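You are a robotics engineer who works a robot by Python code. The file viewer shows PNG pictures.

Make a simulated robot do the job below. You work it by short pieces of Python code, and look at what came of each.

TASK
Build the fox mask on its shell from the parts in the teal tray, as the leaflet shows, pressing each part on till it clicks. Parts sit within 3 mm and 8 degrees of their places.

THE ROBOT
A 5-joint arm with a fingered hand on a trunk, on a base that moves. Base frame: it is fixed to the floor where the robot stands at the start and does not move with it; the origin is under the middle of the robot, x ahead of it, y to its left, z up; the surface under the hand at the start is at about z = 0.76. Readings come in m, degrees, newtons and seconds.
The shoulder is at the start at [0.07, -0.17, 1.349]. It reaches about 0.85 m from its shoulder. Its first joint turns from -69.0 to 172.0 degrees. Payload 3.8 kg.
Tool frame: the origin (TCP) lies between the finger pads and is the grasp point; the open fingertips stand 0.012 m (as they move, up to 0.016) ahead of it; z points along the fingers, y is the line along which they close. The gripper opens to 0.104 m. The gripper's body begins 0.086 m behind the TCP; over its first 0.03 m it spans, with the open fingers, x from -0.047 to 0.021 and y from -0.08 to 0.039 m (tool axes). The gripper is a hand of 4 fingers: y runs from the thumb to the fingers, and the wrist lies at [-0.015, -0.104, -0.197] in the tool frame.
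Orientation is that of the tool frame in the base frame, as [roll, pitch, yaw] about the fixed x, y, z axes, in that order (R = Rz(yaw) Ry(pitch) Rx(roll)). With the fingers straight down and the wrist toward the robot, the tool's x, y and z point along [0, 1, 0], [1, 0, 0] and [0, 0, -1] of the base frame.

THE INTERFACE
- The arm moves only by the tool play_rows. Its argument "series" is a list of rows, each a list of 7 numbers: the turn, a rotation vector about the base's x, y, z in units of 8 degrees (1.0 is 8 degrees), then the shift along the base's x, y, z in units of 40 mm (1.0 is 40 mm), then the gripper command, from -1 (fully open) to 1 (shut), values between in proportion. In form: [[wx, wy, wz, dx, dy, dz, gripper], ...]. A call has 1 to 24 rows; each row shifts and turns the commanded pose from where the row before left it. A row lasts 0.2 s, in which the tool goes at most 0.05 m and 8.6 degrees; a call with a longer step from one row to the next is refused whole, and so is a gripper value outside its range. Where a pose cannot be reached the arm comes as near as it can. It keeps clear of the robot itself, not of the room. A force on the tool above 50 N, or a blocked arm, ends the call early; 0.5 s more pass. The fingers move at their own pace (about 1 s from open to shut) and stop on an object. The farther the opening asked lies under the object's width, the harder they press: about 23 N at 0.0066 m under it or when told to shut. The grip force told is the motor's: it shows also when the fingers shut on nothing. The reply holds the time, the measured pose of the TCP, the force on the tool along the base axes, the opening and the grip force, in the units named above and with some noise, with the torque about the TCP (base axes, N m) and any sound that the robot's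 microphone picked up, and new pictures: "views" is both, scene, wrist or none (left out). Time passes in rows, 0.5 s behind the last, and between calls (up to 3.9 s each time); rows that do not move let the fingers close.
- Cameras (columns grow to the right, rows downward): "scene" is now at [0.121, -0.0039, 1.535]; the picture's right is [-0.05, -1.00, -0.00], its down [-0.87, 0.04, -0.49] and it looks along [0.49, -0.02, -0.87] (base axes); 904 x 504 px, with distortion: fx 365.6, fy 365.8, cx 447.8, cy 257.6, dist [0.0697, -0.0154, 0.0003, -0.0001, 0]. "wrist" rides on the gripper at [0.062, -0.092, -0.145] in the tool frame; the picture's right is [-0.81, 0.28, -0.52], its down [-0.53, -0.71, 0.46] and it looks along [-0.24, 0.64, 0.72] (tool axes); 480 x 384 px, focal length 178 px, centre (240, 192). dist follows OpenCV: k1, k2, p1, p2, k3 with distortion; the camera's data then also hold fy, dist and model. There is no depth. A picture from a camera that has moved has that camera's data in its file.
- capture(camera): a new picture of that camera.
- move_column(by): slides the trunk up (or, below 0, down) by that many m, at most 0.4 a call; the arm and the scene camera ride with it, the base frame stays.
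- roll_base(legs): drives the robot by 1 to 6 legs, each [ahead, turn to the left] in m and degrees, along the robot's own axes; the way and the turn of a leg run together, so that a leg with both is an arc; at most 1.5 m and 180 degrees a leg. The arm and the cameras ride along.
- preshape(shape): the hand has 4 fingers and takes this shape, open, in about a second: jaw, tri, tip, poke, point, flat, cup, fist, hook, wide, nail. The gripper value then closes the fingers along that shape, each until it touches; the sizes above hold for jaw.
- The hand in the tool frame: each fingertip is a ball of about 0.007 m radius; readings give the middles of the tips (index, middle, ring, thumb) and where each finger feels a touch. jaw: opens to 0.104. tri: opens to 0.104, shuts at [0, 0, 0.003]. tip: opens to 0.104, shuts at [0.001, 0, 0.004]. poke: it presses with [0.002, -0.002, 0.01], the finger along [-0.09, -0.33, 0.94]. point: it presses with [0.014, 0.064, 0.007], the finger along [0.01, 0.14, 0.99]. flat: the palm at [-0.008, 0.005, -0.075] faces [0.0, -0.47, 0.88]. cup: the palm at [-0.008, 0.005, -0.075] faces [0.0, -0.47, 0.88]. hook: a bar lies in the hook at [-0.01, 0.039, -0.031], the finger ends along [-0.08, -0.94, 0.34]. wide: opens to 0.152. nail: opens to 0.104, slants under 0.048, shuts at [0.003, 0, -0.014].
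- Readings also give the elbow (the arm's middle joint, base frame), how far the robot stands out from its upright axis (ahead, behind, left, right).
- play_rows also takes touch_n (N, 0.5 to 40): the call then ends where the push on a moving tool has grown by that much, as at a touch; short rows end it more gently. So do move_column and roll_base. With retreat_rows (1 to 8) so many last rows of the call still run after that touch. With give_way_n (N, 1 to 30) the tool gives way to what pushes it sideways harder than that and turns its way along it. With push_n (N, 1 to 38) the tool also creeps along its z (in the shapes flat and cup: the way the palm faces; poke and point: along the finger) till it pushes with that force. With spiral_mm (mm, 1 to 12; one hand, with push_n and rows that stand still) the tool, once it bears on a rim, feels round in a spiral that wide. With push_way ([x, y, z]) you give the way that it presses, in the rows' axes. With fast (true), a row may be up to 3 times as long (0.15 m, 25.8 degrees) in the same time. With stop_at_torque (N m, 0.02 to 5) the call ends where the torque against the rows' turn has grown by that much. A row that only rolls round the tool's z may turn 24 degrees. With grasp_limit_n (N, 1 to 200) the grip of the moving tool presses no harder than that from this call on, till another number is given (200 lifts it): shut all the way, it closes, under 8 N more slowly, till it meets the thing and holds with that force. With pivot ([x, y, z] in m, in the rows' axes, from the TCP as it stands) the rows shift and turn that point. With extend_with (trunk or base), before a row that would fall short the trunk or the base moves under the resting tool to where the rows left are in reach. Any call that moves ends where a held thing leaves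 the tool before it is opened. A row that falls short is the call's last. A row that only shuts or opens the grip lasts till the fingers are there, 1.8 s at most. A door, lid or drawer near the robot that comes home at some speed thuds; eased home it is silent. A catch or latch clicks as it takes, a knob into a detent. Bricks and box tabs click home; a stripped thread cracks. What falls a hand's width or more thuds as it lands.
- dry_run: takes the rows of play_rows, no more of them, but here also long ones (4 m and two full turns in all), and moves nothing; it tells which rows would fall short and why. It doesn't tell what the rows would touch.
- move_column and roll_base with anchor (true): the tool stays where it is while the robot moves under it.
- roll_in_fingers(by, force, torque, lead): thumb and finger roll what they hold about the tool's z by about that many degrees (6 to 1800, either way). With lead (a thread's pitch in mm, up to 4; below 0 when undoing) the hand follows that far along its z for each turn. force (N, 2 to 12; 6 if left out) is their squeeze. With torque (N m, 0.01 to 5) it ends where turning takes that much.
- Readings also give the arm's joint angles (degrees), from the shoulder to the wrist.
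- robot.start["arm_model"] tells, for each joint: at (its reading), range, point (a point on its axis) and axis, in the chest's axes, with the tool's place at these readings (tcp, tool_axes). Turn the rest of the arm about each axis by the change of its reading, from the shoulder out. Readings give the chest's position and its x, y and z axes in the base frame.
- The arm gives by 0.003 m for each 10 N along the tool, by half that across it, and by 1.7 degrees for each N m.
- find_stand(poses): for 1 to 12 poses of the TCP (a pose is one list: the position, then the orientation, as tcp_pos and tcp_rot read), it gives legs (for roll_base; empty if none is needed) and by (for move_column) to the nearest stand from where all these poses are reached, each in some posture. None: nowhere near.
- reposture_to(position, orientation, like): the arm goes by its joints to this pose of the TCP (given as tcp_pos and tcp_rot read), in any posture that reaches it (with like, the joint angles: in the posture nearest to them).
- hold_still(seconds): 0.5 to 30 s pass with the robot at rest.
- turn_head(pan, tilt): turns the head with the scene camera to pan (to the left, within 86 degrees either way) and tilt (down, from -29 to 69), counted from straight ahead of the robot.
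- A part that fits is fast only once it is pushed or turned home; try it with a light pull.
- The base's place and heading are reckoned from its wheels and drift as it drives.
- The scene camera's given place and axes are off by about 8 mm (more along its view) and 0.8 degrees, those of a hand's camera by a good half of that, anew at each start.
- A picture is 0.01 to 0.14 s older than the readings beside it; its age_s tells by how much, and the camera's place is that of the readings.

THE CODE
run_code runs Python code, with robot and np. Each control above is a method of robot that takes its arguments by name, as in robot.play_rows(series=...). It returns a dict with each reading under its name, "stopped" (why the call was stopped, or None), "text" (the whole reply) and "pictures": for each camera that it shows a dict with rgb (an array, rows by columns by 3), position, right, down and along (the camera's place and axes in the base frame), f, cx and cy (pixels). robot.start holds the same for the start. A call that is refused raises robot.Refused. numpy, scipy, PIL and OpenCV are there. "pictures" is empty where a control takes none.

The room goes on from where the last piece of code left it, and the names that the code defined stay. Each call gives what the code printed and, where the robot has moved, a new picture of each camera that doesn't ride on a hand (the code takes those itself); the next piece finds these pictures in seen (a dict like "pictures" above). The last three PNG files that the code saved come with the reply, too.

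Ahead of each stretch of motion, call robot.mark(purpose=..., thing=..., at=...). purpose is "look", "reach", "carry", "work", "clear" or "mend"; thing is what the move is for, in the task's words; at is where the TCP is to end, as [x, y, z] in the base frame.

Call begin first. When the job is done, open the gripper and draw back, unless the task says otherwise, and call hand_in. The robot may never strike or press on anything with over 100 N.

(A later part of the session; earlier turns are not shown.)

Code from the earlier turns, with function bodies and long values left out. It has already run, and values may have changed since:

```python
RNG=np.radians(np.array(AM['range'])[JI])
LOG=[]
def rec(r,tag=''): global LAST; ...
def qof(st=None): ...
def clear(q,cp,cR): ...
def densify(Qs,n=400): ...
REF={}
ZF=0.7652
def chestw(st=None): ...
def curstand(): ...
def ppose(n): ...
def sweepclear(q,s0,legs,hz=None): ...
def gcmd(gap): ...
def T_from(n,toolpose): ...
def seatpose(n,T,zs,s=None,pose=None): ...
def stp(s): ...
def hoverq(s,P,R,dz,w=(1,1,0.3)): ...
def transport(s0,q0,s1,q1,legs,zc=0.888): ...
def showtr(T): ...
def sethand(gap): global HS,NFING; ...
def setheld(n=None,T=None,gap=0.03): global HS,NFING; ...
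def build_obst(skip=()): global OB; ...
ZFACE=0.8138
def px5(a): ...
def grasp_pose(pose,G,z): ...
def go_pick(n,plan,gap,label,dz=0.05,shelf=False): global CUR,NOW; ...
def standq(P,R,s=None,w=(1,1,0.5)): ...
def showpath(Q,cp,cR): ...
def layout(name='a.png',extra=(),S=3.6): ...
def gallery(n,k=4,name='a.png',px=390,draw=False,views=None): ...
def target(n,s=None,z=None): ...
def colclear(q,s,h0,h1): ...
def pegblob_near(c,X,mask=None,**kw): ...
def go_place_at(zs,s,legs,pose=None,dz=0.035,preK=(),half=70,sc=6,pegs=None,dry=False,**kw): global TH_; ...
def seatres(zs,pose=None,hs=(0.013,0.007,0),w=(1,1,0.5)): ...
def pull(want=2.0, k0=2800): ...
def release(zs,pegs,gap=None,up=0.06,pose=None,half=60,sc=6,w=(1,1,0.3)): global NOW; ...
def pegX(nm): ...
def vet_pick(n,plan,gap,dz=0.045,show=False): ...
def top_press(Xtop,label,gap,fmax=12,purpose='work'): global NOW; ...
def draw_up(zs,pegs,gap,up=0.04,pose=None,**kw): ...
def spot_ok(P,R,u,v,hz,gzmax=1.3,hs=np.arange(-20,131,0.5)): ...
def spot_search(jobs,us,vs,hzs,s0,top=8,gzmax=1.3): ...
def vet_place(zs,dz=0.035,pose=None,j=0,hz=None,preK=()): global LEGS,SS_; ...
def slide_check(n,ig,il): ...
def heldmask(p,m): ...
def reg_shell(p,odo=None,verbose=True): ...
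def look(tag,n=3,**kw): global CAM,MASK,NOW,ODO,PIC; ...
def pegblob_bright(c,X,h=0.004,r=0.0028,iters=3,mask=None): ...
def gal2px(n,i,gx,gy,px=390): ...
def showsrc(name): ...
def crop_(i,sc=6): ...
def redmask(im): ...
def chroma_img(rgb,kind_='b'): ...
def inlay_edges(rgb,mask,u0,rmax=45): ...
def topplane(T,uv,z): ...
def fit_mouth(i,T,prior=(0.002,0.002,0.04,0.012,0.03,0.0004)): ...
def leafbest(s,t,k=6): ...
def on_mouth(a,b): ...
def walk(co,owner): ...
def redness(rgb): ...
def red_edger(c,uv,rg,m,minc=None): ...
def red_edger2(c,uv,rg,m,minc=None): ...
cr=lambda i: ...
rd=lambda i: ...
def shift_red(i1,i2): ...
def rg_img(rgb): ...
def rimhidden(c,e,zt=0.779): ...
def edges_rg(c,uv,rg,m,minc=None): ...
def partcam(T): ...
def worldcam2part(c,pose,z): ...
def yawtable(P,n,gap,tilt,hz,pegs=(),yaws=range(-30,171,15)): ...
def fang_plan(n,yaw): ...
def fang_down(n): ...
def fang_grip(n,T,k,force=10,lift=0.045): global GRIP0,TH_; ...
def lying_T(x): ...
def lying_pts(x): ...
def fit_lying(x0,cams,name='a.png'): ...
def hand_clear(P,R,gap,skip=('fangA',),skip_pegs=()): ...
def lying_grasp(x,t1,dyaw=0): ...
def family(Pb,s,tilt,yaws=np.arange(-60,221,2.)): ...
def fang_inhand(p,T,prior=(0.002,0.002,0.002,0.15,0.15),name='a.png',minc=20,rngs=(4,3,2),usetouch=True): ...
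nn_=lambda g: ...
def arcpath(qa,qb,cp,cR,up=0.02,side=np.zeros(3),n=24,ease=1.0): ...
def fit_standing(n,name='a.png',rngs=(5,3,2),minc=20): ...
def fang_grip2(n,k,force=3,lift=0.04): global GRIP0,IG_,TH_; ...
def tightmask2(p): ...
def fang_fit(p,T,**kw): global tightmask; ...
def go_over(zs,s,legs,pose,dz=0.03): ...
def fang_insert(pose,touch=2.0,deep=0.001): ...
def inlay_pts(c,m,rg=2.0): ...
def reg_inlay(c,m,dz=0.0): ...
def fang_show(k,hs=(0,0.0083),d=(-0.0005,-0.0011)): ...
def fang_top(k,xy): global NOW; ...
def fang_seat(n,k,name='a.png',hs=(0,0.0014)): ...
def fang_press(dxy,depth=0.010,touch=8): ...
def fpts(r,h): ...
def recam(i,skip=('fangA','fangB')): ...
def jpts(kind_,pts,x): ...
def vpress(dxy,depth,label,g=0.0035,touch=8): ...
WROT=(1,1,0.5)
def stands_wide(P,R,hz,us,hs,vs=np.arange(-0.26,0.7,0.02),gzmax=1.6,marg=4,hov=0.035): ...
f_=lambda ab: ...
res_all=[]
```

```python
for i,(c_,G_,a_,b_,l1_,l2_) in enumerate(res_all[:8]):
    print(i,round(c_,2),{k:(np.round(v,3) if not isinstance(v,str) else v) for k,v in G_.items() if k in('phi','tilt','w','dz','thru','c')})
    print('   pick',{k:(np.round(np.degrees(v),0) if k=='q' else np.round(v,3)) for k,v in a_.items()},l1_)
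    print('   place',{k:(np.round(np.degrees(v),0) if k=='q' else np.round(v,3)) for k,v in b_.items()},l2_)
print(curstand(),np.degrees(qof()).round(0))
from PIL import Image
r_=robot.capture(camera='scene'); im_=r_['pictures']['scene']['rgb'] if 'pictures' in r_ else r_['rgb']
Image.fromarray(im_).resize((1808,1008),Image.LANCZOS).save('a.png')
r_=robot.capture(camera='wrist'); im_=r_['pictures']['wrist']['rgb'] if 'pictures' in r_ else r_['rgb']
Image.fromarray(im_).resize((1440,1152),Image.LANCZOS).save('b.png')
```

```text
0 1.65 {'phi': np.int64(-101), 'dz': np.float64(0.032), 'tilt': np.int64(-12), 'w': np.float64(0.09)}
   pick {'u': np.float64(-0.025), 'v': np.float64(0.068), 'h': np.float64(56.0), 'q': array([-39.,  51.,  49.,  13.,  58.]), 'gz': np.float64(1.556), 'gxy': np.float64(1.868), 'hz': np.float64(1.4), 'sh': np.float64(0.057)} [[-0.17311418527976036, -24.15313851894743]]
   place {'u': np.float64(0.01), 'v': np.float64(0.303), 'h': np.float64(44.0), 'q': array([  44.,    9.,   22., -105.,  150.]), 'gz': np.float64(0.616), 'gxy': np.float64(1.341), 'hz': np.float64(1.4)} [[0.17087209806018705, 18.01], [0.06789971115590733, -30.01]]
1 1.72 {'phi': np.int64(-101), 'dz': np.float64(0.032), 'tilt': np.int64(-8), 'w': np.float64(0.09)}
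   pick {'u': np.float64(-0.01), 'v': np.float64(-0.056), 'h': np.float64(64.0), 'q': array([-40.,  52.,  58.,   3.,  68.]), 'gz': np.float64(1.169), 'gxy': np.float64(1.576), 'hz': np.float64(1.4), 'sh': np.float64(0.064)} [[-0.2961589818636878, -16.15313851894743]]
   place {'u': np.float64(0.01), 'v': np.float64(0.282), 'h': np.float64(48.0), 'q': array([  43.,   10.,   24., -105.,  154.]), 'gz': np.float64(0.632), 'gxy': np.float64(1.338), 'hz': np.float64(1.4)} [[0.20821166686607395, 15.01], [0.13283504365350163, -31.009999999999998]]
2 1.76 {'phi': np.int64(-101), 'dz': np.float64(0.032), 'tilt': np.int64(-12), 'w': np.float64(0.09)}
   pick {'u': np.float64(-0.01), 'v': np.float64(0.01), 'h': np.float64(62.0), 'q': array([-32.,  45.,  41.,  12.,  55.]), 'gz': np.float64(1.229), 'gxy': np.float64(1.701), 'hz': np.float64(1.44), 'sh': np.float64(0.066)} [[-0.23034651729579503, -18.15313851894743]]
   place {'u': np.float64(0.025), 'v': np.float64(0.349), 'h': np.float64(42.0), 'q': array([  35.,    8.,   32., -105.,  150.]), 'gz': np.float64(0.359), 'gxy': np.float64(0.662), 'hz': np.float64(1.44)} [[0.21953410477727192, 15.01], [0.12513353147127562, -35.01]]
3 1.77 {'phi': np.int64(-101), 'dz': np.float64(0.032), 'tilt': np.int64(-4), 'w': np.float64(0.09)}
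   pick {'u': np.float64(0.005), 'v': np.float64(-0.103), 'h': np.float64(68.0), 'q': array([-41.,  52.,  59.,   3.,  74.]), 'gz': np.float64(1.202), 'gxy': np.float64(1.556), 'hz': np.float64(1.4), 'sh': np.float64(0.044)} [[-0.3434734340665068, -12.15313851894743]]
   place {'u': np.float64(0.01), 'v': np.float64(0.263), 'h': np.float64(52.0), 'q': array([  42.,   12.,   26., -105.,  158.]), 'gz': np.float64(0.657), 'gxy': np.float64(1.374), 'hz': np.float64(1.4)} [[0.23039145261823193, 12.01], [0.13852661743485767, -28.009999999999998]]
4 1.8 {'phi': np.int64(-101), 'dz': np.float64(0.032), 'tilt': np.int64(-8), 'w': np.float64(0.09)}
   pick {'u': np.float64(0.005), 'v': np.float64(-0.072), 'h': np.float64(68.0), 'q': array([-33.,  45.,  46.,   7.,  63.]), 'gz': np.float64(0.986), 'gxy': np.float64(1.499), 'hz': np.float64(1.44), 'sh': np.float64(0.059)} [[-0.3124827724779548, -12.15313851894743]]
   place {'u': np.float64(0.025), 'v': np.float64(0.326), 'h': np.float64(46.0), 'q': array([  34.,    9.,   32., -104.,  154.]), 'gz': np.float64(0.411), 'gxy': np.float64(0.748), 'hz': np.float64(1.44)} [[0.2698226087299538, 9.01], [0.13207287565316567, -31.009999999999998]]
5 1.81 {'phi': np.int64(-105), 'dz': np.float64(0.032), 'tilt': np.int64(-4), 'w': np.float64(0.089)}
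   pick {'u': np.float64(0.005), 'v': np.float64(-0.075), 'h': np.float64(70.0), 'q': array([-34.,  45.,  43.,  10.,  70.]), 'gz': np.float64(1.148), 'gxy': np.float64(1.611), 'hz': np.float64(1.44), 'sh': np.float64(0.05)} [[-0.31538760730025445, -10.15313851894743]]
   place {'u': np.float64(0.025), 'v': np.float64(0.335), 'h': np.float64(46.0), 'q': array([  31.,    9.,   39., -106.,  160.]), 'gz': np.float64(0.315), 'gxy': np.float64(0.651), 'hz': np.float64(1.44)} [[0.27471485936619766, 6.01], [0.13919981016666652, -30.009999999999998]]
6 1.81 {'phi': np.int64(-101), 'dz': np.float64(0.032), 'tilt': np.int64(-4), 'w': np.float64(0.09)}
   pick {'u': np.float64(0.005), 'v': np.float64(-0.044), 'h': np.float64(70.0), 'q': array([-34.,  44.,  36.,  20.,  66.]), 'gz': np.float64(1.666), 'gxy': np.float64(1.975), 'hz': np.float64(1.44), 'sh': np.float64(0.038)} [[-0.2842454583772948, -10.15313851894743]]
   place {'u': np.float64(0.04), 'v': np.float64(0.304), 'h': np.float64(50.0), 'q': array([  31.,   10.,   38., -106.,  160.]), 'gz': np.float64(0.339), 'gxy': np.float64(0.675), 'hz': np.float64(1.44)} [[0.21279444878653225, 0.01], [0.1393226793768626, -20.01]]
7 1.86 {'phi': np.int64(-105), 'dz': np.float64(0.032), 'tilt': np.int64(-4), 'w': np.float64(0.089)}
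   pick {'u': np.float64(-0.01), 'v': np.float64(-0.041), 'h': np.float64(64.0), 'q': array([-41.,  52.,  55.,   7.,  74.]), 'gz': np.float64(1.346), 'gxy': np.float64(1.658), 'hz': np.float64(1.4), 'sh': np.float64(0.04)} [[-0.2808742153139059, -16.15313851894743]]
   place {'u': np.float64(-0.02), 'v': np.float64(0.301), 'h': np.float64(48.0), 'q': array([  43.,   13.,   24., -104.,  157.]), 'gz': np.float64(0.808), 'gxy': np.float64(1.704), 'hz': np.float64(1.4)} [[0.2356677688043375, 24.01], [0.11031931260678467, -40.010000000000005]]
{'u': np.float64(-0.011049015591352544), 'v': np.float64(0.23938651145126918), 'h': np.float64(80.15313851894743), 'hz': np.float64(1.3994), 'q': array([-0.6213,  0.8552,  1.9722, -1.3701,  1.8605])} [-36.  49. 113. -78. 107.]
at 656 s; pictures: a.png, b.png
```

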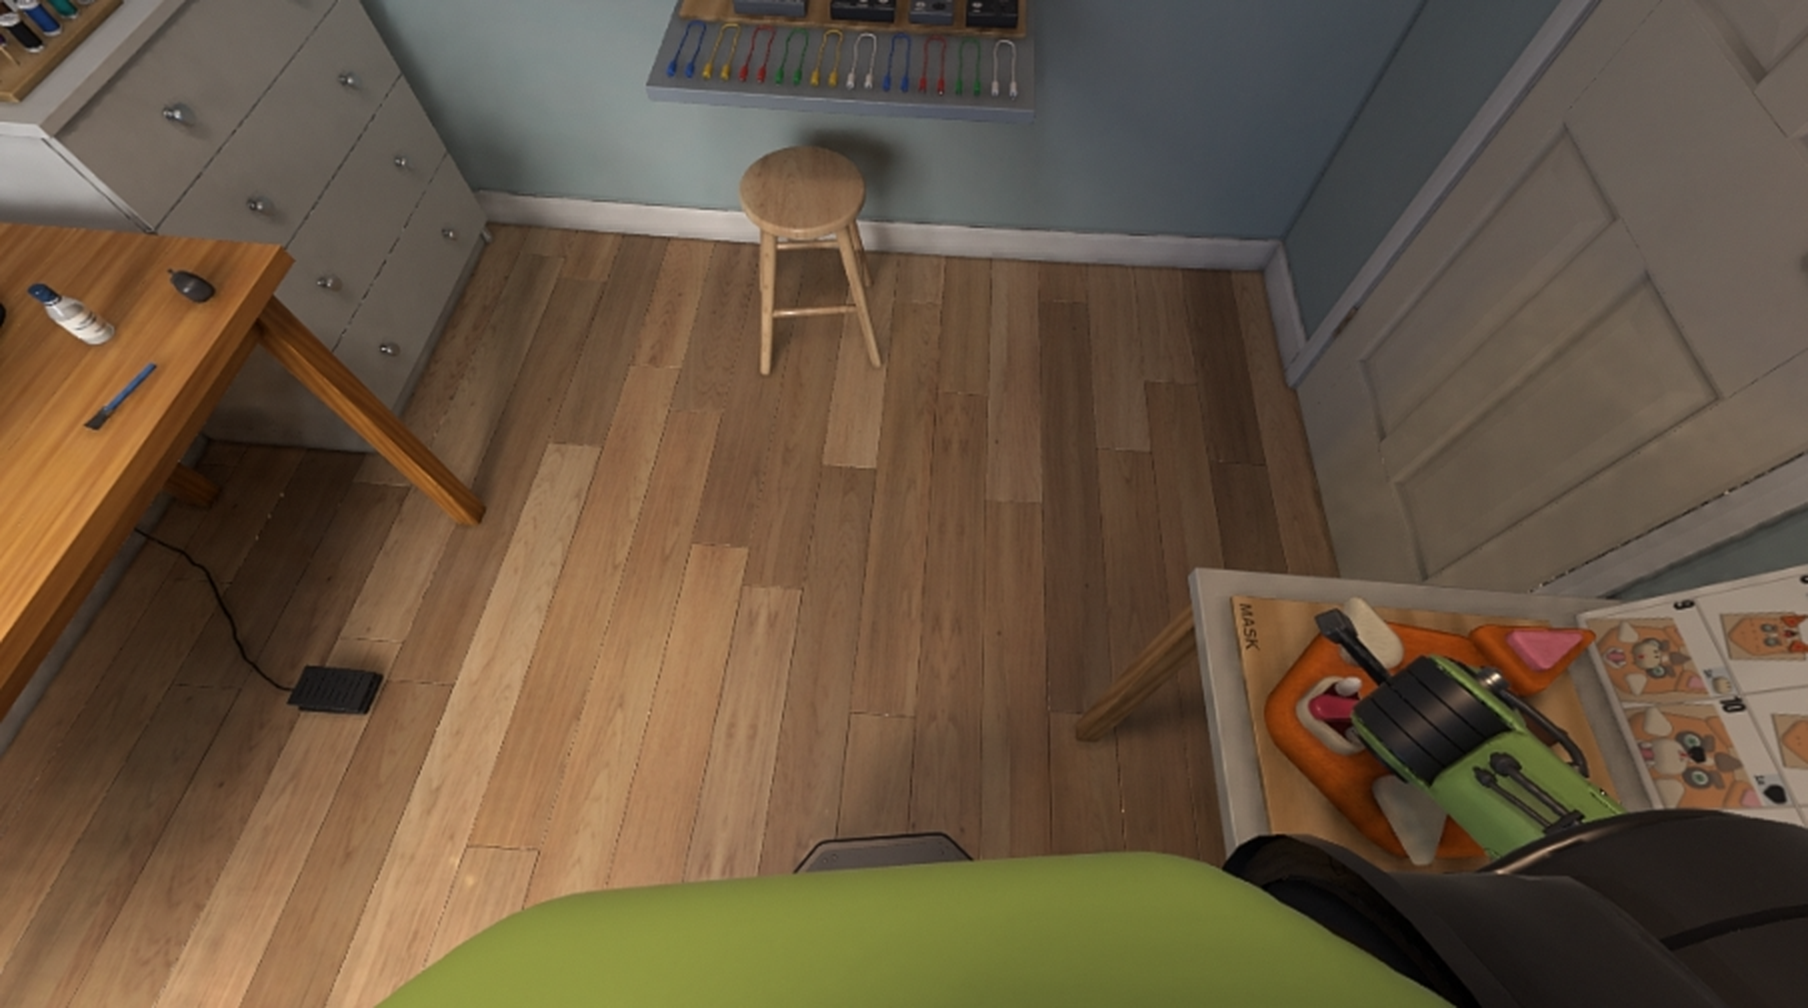

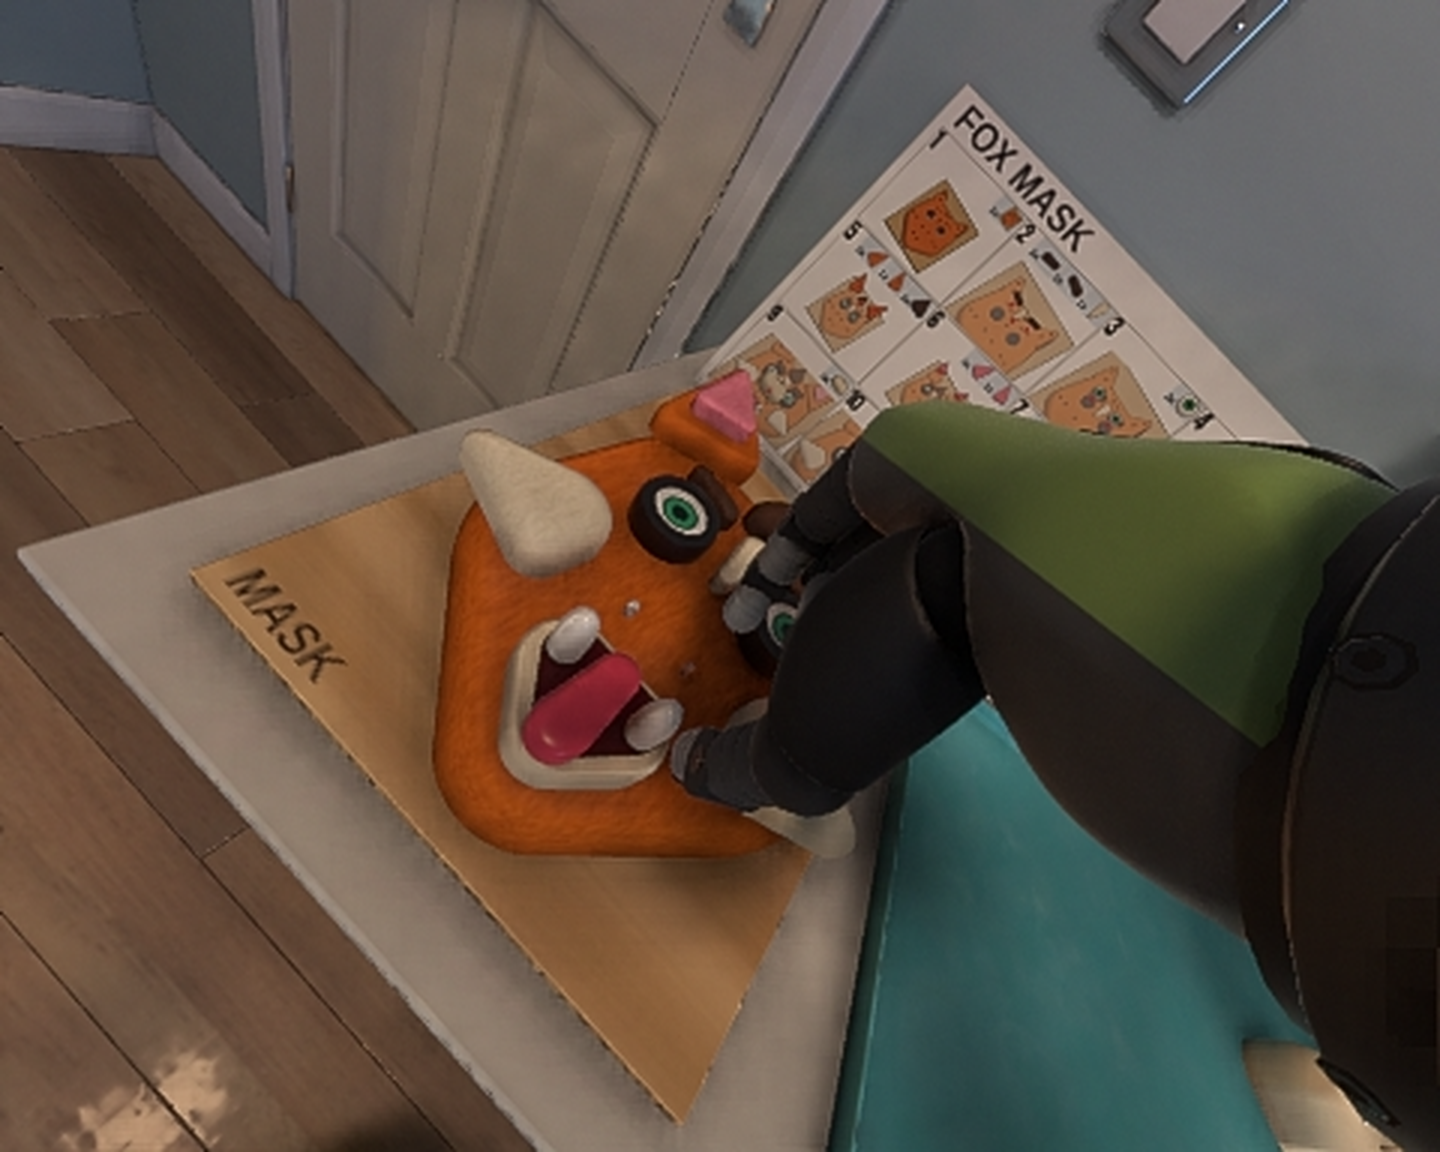

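```python
for i in (1,0,4,2):
    print('--- plan',i)
    try: print(vet_pick('muzzle',res_all[i],0.104))
    except Exception as e: print('fail',repr(e))
print(target('muzzle'),ppose('muzzle'),REF['muzzle'] if 'REF' in globals() else None)
showsrc('gallery'); showsrc('bestviews'); showsrc('layout'); showsrc('check_part')
```

```text
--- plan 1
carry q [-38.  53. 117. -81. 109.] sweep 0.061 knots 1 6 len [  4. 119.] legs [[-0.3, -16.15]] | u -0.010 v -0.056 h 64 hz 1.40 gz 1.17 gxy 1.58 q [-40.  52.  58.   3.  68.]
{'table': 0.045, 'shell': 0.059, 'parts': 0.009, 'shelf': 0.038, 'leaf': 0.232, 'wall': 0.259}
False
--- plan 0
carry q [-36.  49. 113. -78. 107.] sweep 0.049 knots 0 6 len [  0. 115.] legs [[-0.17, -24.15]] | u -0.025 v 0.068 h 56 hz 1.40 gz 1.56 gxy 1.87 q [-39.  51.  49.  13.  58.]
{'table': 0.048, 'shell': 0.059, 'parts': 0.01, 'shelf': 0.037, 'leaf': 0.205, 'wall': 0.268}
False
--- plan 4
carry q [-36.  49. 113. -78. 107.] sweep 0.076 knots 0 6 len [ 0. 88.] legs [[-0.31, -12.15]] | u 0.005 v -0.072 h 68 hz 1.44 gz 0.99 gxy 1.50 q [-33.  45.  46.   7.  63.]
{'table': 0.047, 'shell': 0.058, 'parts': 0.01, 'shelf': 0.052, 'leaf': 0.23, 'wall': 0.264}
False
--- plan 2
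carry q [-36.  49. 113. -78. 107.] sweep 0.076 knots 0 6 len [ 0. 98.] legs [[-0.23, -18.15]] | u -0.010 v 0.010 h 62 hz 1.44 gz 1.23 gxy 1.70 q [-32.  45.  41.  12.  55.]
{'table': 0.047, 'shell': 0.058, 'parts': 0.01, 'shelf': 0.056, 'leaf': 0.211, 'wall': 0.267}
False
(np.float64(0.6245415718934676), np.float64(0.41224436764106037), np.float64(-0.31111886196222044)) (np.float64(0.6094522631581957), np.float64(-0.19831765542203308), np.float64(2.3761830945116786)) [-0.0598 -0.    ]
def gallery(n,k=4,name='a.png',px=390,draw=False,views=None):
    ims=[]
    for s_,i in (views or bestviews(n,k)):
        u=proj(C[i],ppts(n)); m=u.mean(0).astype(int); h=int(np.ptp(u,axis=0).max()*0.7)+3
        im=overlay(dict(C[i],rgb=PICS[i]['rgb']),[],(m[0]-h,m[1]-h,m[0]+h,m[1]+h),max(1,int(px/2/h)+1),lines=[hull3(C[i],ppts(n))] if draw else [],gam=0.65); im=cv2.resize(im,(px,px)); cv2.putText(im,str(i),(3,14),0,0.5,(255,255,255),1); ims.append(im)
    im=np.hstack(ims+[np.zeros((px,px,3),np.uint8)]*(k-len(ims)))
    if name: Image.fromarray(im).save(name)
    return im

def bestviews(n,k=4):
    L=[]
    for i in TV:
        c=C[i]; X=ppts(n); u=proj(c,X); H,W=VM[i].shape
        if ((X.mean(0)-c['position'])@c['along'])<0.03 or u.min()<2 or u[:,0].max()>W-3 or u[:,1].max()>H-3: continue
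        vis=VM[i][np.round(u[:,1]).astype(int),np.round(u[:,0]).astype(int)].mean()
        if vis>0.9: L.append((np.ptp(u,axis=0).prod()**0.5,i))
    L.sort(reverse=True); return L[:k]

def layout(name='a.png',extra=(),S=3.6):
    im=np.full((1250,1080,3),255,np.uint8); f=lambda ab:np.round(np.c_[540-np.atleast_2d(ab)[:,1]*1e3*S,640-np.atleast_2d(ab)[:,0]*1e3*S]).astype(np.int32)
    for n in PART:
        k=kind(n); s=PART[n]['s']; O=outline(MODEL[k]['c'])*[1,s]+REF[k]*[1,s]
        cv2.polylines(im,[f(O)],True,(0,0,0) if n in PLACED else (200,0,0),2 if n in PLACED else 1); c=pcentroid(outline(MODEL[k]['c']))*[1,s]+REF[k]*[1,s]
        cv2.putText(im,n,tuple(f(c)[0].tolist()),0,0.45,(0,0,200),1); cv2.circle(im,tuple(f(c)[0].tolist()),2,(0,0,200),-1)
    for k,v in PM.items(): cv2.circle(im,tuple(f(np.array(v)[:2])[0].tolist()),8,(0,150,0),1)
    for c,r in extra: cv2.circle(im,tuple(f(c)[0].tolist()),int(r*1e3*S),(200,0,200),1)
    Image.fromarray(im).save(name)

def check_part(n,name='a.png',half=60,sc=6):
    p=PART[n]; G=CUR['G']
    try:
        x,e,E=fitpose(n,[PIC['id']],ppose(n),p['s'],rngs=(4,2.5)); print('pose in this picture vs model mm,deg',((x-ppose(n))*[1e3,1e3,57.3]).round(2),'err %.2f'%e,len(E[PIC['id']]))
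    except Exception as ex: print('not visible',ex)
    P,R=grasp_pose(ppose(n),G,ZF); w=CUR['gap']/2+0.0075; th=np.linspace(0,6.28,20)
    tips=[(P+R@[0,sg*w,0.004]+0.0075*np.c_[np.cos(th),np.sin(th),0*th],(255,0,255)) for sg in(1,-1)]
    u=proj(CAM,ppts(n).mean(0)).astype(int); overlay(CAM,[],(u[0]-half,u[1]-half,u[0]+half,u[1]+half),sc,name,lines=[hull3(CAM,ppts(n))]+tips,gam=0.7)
at 656 s; pictures: none, as the robot has not moved
```

```python
plan=res_all[1]; c_,G,a_,b_,l1_,l2_=plan; s0=curstand(); sethand(0.104); build_obst(); P,R=grasp_pose(ppose('muzzle'),G,ZF)
print('now',{k:round(v*1e3) for k,v in clear(qof(),*chestw()).items()})
for dz_ in (0.045,0.055,0.065):
    q1,e,d=hoverq(a_,P,R,dz_); print(dz_,np.degrees(q1).round(),e.round(1),{k:round(v*1e3) for k,v in clear(q1,*stp(a_)).items()})
q1=hoverq(a_,P,R,0.045)[0]; TR=transport(s0,qof(),a_,q1,l1_)
showpath(densify([TR['qc']]+TR['B'],24).tolist() and list(densify([TR['qc']]+TR['B'],24)),*stp(a_))
gallery('muzzle',4,'a.png',440,draw=False); layout('b.png')
showsrc('leaf_fit')
```

```text
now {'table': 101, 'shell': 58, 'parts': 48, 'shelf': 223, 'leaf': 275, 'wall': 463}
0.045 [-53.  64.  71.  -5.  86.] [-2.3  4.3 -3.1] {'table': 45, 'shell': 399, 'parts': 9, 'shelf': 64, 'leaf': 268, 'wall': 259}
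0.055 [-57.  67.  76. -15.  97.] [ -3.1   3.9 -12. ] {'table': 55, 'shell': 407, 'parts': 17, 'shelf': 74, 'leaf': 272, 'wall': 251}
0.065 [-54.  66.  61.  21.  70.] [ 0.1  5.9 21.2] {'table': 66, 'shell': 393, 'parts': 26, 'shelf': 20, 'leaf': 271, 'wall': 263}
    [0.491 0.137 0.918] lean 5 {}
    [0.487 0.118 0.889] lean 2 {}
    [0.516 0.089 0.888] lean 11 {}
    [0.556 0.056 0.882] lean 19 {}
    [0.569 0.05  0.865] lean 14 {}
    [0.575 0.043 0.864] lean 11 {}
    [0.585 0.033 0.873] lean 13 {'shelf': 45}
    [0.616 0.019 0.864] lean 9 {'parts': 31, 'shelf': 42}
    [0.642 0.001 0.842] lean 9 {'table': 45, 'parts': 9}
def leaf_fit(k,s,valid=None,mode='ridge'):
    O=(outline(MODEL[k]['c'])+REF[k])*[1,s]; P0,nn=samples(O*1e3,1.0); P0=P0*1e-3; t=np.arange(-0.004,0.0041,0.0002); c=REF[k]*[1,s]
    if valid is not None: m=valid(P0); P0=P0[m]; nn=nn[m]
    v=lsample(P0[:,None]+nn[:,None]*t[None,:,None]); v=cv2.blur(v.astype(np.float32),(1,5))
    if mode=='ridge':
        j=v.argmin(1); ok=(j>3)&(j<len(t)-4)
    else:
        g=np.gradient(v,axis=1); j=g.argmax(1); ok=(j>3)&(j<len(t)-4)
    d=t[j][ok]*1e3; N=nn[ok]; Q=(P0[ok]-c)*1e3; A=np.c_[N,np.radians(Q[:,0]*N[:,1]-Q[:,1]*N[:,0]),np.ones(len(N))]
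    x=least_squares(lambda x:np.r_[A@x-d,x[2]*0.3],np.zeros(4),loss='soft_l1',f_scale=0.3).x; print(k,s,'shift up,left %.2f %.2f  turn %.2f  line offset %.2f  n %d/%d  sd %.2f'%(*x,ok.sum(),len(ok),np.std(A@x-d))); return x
at 656 s; pictures: a.png, b.png
```

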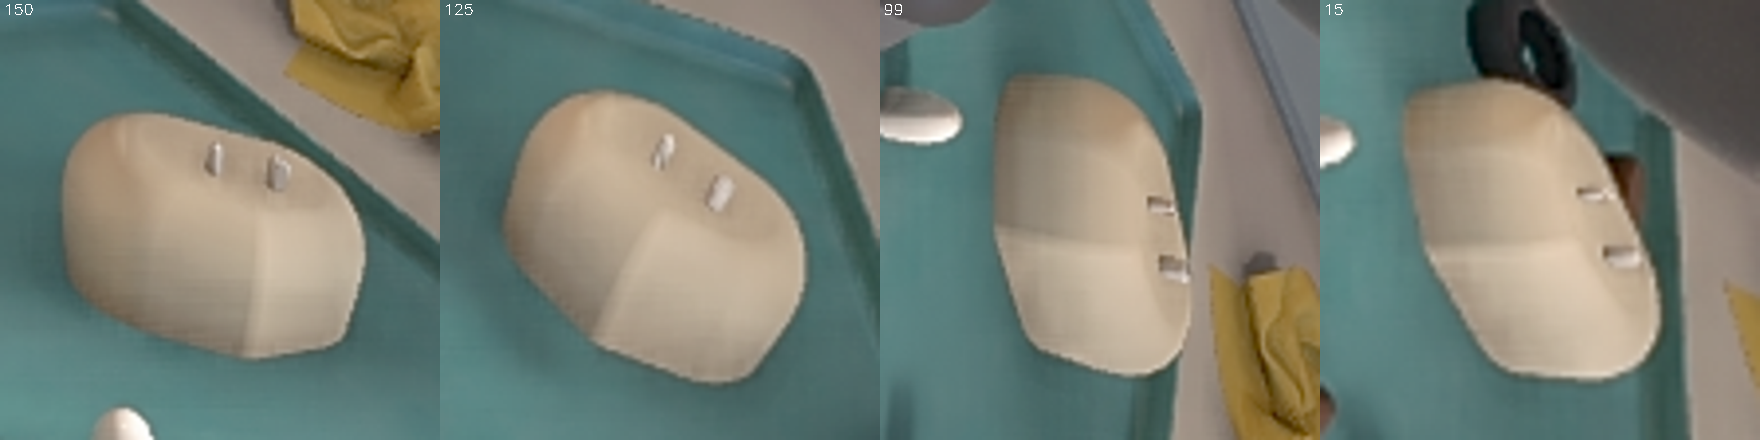

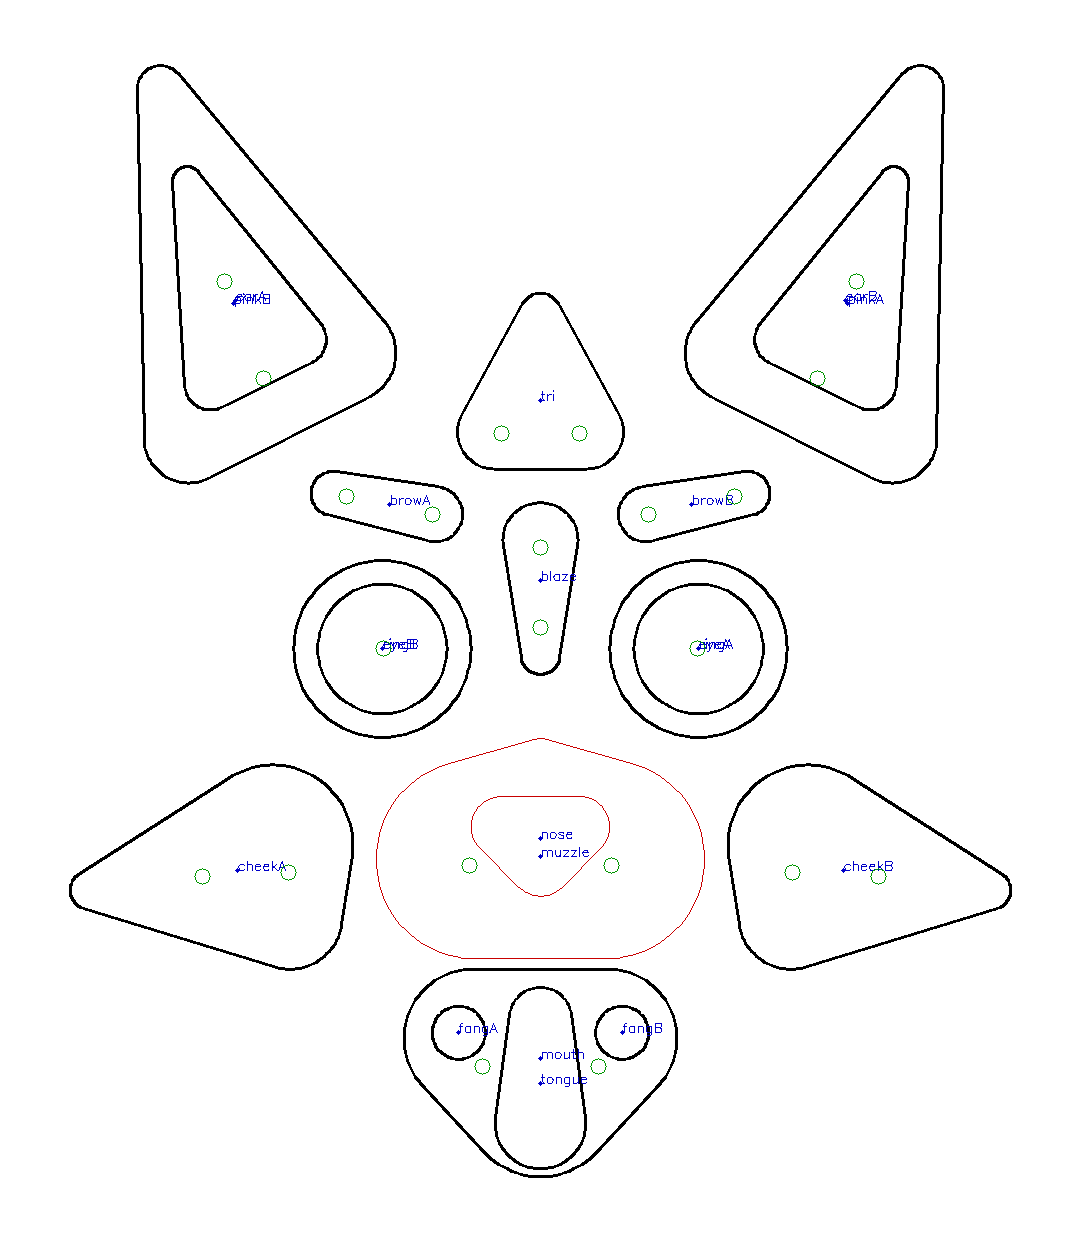

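```python
sethand(0.104)
for i,(c_,G,a_,b_,l1_,l2_) in enumerate(res_all[:14]):
    P,R=grasp_pose(ppose('muzzle'),G,ZF); s_='%d t%d phi%d hz%.2f '%(i,G['tilt'],G['phi'],a_['hz'])
    for dz_ in (0.0,0.02,0.035,0.05):
        q1,e,d=hoverq(a_,P,R,dz_); s_+=' | %s sh%d'%(e.round(0).astype(int),clear(q1,*stp(a_))['shelf']*1e3)
    print(s_,np.degrees(q1).round())
showsrc('stands_wide'); showsrc('planpair'); showsrc('move'); showsrc('goq')
```

```text
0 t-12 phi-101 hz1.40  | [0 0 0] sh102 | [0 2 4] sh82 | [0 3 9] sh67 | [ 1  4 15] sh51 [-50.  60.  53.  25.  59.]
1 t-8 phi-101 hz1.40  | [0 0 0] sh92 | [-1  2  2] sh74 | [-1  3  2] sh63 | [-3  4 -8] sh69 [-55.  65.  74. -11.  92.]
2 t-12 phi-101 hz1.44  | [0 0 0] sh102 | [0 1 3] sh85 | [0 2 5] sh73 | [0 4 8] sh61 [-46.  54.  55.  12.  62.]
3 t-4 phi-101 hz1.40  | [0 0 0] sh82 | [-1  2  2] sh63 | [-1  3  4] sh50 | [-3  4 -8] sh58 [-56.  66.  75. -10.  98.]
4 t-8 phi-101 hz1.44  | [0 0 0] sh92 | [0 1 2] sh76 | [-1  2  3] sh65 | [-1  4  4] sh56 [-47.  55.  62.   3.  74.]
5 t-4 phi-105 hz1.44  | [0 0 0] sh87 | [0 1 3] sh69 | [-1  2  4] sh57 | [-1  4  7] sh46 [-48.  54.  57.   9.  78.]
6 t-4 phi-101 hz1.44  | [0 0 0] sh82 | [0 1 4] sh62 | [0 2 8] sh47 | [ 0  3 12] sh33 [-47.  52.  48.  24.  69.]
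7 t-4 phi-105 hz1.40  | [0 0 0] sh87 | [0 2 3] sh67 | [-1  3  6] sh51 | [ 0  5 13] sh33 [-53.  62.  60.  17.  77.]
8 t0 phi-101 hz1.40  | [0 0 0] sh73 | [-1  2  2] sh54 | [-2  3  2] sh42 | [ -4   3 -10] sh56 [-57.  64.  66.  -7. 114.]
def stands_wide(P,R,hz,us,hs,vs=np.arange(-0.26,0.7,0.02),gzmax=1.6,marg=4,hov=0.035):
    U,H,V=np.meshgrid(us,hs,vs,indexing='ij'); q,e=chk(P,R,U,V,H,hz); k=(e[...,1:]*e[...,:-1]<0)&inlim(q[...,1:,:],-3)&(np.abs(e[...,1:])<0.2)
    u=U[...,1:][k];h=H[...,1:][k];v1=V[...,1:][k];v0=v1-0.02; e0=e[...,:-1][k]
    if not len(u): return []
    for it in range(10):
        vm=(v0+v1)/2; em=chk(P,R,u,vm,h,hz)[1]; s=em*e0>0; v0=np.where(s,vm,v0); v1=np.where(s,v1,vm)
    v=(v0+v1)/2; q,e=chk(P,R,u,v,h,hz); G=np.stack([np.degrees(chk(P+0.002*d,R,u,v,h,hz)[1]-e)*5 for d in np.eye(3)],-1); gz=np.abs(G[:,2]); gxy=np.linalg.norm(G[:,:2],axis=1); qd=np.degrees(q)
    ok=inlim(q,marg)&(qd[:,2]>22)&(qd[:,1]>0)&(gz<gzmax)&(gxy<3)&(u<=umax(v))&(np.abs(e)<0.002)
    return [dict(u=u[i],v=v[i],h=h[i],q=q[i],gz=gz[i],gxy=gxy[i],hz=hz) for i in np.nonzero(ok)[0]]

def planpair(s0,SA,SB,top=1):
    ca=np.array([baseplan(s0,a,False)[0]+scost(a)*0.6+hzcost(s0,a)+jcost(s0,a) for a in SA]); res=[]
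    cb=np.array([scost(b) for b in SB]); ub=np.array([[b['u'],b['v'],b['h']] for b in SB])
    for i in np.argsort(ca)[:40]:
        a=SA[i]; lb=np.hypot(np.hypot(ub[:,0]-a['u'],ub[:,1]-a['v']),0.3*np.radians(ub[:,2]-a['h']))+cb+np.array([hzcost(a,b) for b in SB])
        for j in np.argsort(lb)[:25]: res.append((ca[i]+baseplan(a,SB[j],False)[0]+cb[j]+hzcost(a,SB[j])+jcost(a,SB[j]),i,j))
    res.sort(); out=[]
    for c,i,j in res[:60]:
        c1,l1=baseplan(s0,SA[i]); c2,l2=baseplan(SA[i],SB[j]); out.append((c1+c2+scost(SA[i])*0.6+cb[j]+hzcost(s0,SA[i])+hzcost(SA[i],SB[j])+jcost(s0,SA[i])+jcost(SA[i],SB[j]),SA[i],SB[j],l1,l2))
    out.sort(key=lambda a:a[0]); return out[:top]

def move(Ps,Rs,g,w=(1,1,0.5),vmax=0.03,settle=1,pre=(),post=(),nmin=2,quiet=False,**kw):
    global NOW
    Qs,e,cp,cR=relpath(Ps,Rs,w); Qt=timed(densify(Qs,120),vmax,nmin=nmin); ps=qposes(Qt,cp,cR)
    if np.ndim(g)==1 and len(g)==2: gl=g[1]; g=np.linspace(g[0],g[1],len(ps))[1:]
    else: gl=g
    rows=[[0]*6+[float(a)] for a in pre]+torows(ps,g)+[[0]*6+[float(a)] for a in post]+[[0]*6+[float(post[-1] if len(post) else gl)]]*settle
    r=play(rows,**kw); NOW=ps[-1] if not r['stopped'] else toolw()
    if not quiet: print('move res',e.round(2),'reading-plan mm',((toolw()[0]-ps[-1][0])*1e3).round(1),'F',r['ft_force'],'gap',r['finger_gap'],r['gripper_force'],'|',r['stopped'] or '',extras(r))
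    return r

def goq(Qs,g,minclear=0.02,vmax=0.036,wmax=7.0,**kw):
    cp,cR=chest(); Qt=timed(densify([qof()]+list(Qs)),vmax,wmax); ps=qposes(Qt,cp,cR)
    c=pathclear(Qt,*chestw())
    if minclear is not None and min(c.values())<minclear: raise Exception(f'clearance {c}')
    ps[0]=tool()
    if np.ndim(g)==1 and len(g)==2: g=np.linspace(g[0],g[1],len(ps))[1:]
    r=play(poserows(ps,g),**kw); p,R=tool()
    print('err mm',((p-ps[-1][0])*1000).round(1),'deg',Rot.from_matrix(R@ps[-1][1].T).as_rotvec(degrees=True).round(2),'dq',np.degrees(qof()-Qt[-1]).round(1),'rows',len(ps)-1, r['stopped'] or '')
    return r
at 656 s; pictures: none, as the robot has not moved
```

```python
showsrc('T_from'); showsrc('setheld'); showsrc('seatpose'); showsrc('clear'); showsrc('build_obst')
```

```text
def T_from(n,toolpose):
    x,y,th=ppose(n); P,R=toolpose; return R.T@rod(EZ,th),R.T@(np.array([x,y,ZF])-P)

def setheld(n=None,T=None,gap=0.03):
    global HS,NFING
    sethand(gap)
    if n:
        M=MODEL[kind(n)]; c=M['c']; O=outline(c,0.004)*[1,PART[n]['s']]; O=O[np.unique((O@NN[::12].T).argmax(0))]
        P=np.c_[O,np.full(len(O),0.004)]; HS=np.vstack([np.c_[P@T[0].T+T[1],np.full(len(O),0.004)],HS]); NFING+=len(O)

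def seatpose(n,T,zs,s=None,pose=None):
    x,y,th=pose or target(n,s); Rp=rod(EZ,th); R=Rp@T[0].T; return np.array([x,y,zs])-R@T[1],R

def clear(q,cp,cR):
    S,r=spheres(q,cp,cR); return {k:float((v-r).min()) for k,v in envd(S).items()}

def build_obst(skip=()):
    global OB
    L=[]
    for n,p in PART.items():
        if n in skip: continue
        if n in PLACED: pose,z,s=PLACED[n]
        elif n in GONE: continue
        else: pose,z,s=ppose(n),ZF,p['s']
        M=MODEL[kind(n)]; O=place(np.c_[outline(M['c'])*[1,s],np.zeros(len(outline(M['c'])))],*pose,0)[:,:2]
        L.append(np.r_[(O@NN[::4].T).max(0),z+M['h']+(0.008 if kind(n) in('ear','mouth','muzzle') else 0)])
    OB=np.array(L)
at 656 s; pictures: none, as the robot has not moved
```

```python
plan=res_all[4]; c_,G,a_,b_,l1_,l2_=plan
Pg,Rg=grasp_pose(ppose('muzzle'),G,ZF); Tm=T_from('muzzle',(Pg,Rg)); build_obst(skip=['muzzle']); setheld('muzzle',Tm,0.09)
Ps_,Rs_=seatpose('muzzle',Tm,ZFACE)
for dzl in (0.04,):
  for dzh in (0.045,0.055,0.065):
    ql=hoverq(a_,Pg,Rg,dzl)[0]; SP_,e=standq(Ps_,Rs_,b_,w=WROT); qh,e1,d=hoverq(SP_,Ps_,Rs_,dzh)
    print('hover',dzh,e1.round(1),np.degrees(qh).round(),{k:round(v*1e3) for k,v in clear(qh,*stp(SP_)).items()})
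    TR=transport(a_,ql,SP_,qh,l2_)
    if TR:
        showtr(TR)
if TR:
    if TR['A']: showpath(list(densify([ql]+TR['A'],17)),*stp(a_))
    print(sweepclear(TR['qc'],a_,l2_,1.44))
    if TR['B']: showpath(list(densify([TR['qc']]+TR['B'],17)),*stp(SP_))
build_obst(); sethand(0.04); print(np.degrees(RNG).round())
```

```text
hover 0.045 [-4.8  4.6 -2.3] [  37.   10.   33. -115.  155.] {'table': 74, 'shell': 31, 'parts': 13, 'shelf': 314, 'leaf': 228, 'wall': 352}
carry q [-56.  62.  94. -43. 114.] sweep 0.046 knots 1 6 len [ 47. 214.] legs [[0.27, 9.01], [0.13, -31.01]] | u 0.025 v 0.326 h 46 hz 1.44 gz 0.00 gxy 0.00 q [  34.    9.   32. -104.  154.]
hover 0.055 [-6.9  6.7 -3.9] [  42.   10.   26. -115.  156.] {'table': 83, 'shell': 40, 'parts': 15, 'shelf': 315, 'leaf': 225, 'wall': 347}
carry q [-57.  57. 104. -55. 115.] sweep 0.063 knots 1 6 len [ 59. 202.] legs [[0.27, 9.01], [0.13, -31.01]] | u 0.025 v 0.326 h 46 hz 1.44 gz 0.00 gxy 0.00 q [  34.    9.   32. -104.  154.]
hover 0.065 [-8.4  8.3 -5.1] [  45.   10.   21. -115.  157.] {'table': 91, 'shell': 48, 'parts': 22, 'shelf': 313, 'leaf': 224, 'wall': 343}
carry q [-56.  62.  92. -43. 115.] sweep 0.045 knots 1 6 len [ 47. 141.] legs [[0.27, 9.01], [0.13, -31.01]] | u 0.025 v 0.326 h 46 hz 1.44 gz 0.00 gxy 0.00 q [  34.    9.   32. -104.  154.]
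    [0.642 0.001 0.837] lean 7 {'table': 23}
    [0.639 0.007 0.841] lean 7 {'table': 27}
    [0.635 0.012 0.845] lean 8 {'table': 31}
    [0.631 0.017 0.851] lean 8 {'table': 36}
    [0.625 0.021 0.856] lean 7 {'table': 42}
    [0.619 0.025 0.863] lean 7 {'table': 49}
    [0.612 0.029 0.87 ] lean 7 {}
    [0.604 0.032 0.878] lean 6 {}
    [0.596 0.034 0.887] lean 6 {}
    [0.596 0.034 0.887] lean 6 {}
{'table': 0.074, 'shell': 0.049, 'parts': 0.045, 'shelf': 0.064, 'leaf': 0.111, 'wall': 0.265}
    [0.613 0.203 0.887] lean 6 {}
    [0.673 0.194 0.906] lean 13 {'shelf': 28}
    [0.681 0.201 0.911] lean 18 {'shelf': 31}
    [0.666 0.218 0.914] lean 21 {'shelf': 39}
    [0.649 0.263 0.912] lean 20 {}
    [0.642 0.29  0.908] lean 19 {'shelf': 49}
    [0.61  0.32  0.908] lean 22 {}
    [0.557 0.437 0.914] lean 21 {'shell': 48, 'parts': 34}
    [0.463 0.587 0.91 ] lean 16 {'shell': 48, 'parts': 22}
    [0.463 0.587 0.91 ] lean 16 {'shell': 48, 'parts': 22}
[[ -66.  170.]
 [ -23.  147.]
 [   2.  144.]
 [-115.  115.]
 [-172.  172.]]
at 656 s; pictures: none, as the robot has not moved
```

```python
plan=res_all[4]
print(vet_pick('muzzle',plan,0.104,dz=0.052))
go_pick('muzzle',plan,0.104,'muzzle',dz=0.052)
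print(curstand(),LAST['finger_gap'])
Image.fromarray(PIC['rgb']).resize((1200,960),Image.LANCZOS).save('b.png')
```

```text
carry q [-36.  49. 113. -78. 107.] sweep 0.076 knots 0 6 len [ 0. 86.] legs [[-0.31, -12.15]] | u 0.005 v -0.072 h 68 hz 1.44 gz 0.99 gxy 1.50 q [-33.  45.  46.   7.  63.]
{'table': 0.053, 'shell': 0.058, 'parts': 0.014, 'shelf': 0.053, 'leaf': 0.231, 'wall': 0.263}
True
carry q [-36.  49. 113. -78. 107.] sweep 0.076 knots 0 6 len [ 0. 86.] legs [[-0.31, -12.15]] | u 0.005 v -0.072 h 68 hz 1.44 gz 0.99 gxy 1.50 q [-33.  45.  46.   7.  63.]
column 0.041 
scene reg n 126 e 0.05 shift mm 0.3 0.2 deg 0.09 | stand u 0.004 v -0.077 h 68.4
residual at the target [ 0.01 -0.1  -0.08]
err mm [-0.6  2.7  0.3] deg [-0.25 -0.01  0.11] dq [-0.2  0.3  0.5 -0.5  0.1] rows 12 
reg 219 x [ 0.64  1.62  0.   -0.02 -0.02  0.99] parts 1 leaf 29 pegs 0 res [0.15, 0.04]
pose in this picture vs model mm,deg [ 0.03  0.04 -0.22] err 0.22 164
{'u': np.float64(0.003975831509427221), 'v': np.float64(-0.07342748889690374), 'h': np.float64(68.33580836689424), 'hz': np.float64(1.4386), 'q': array([-0.8343,  0.9721,  1.0996,  0.0227,  1.3142])} 0.0912
at 666 s; pictures: scene, a.png, b.png
```

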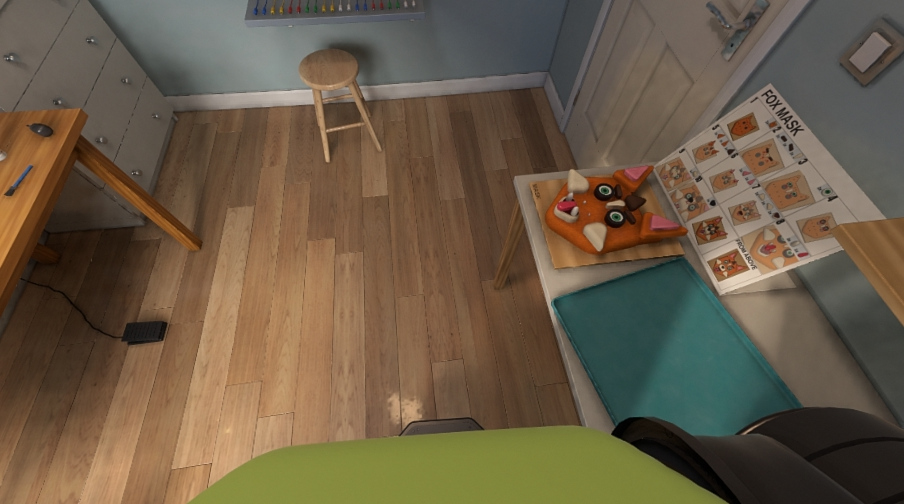

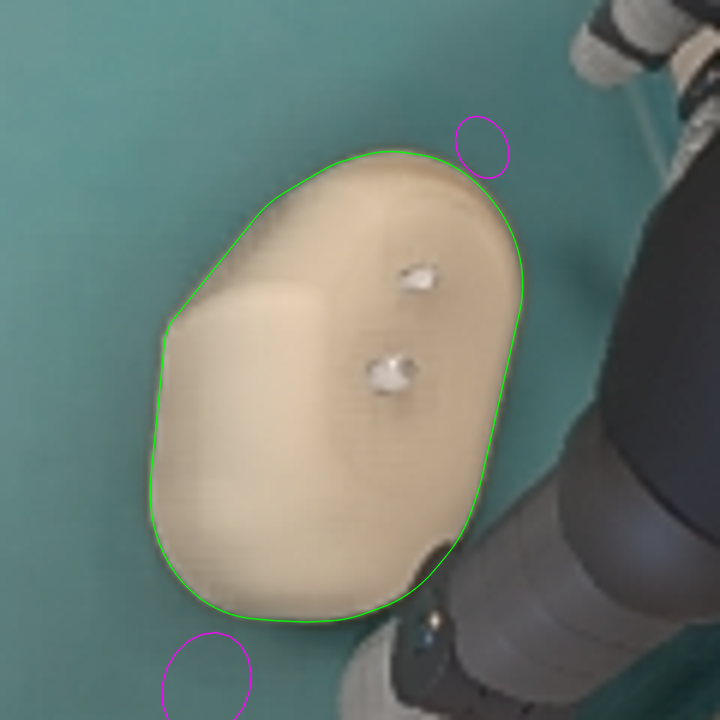

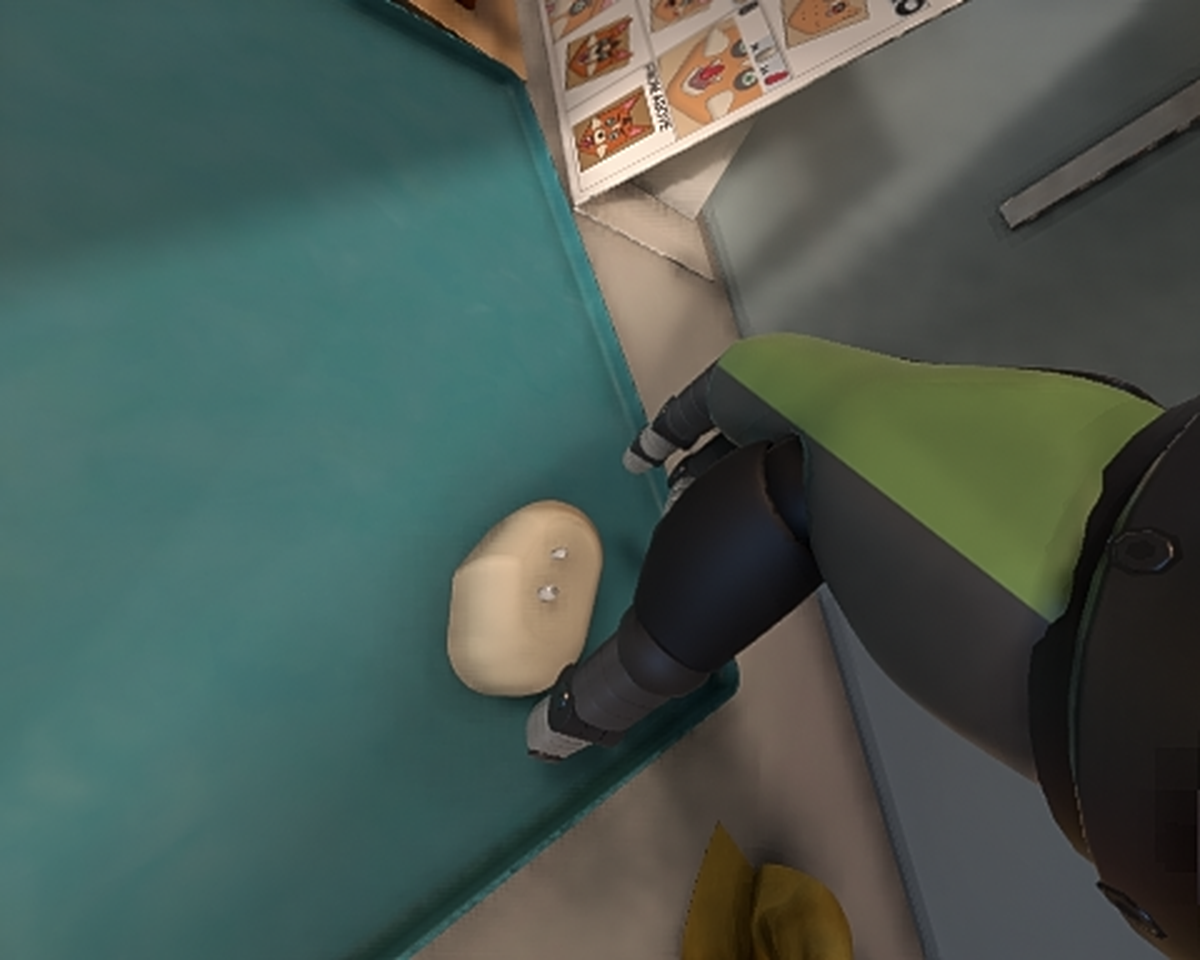

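```python
showsrc('gcmd'); showsrc('sethand'); print(gcmd(0.104)); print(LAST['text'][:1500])
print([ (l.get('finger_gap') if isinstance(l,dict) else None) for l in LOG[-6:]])
```

```text
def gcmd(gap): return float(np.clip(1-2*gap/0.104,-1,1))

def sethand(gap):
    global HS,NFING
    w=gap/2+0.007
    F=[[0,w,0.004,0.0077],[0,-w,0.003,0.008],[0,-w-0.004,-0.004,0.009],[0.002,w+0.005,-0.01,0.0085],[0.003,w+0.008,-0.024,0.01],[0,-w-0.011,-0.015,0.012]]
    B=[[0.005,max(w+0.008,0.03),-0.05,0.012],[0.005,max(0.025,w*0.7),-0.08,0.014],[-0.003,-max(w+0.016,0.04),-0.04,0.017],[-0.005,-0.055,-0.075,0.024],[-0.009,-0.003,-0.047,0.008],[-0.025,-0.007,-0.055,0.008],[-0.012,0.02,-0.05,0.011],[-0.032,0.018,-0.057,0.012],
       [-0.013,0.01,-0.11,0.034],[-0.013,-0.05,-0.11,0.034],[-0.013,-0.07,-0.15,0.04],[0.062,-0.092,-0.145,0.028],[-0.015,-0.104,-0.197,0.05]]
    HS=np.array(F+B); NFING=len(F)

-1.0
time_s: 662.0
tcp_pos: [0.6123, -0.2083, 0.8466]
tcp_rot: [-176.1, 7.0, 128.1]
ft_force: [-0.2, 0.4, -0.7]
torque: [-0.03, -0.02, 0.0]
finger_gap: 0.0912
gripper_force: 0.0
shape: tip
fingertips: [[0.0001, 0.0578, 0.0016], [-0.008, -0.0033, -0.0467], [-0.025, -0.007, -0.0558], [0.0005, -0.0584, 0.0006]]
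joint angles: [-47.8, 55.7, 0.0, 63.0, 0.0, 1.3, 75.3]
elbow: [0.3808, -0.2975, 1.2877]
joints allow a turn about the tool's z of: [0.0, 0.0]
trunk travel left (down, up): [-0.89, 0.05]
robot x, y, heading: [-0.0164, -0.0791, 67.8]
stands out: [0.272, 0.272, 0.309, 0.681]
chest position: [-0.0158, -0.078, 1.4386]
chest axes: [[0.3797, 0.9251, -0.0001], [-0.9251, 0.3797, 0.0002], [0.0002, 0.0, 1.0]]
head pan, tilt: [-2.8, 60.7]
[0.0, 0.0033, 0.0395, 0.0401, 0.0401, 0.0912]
at 666 s; pictures: none, as the robot has not moved
```

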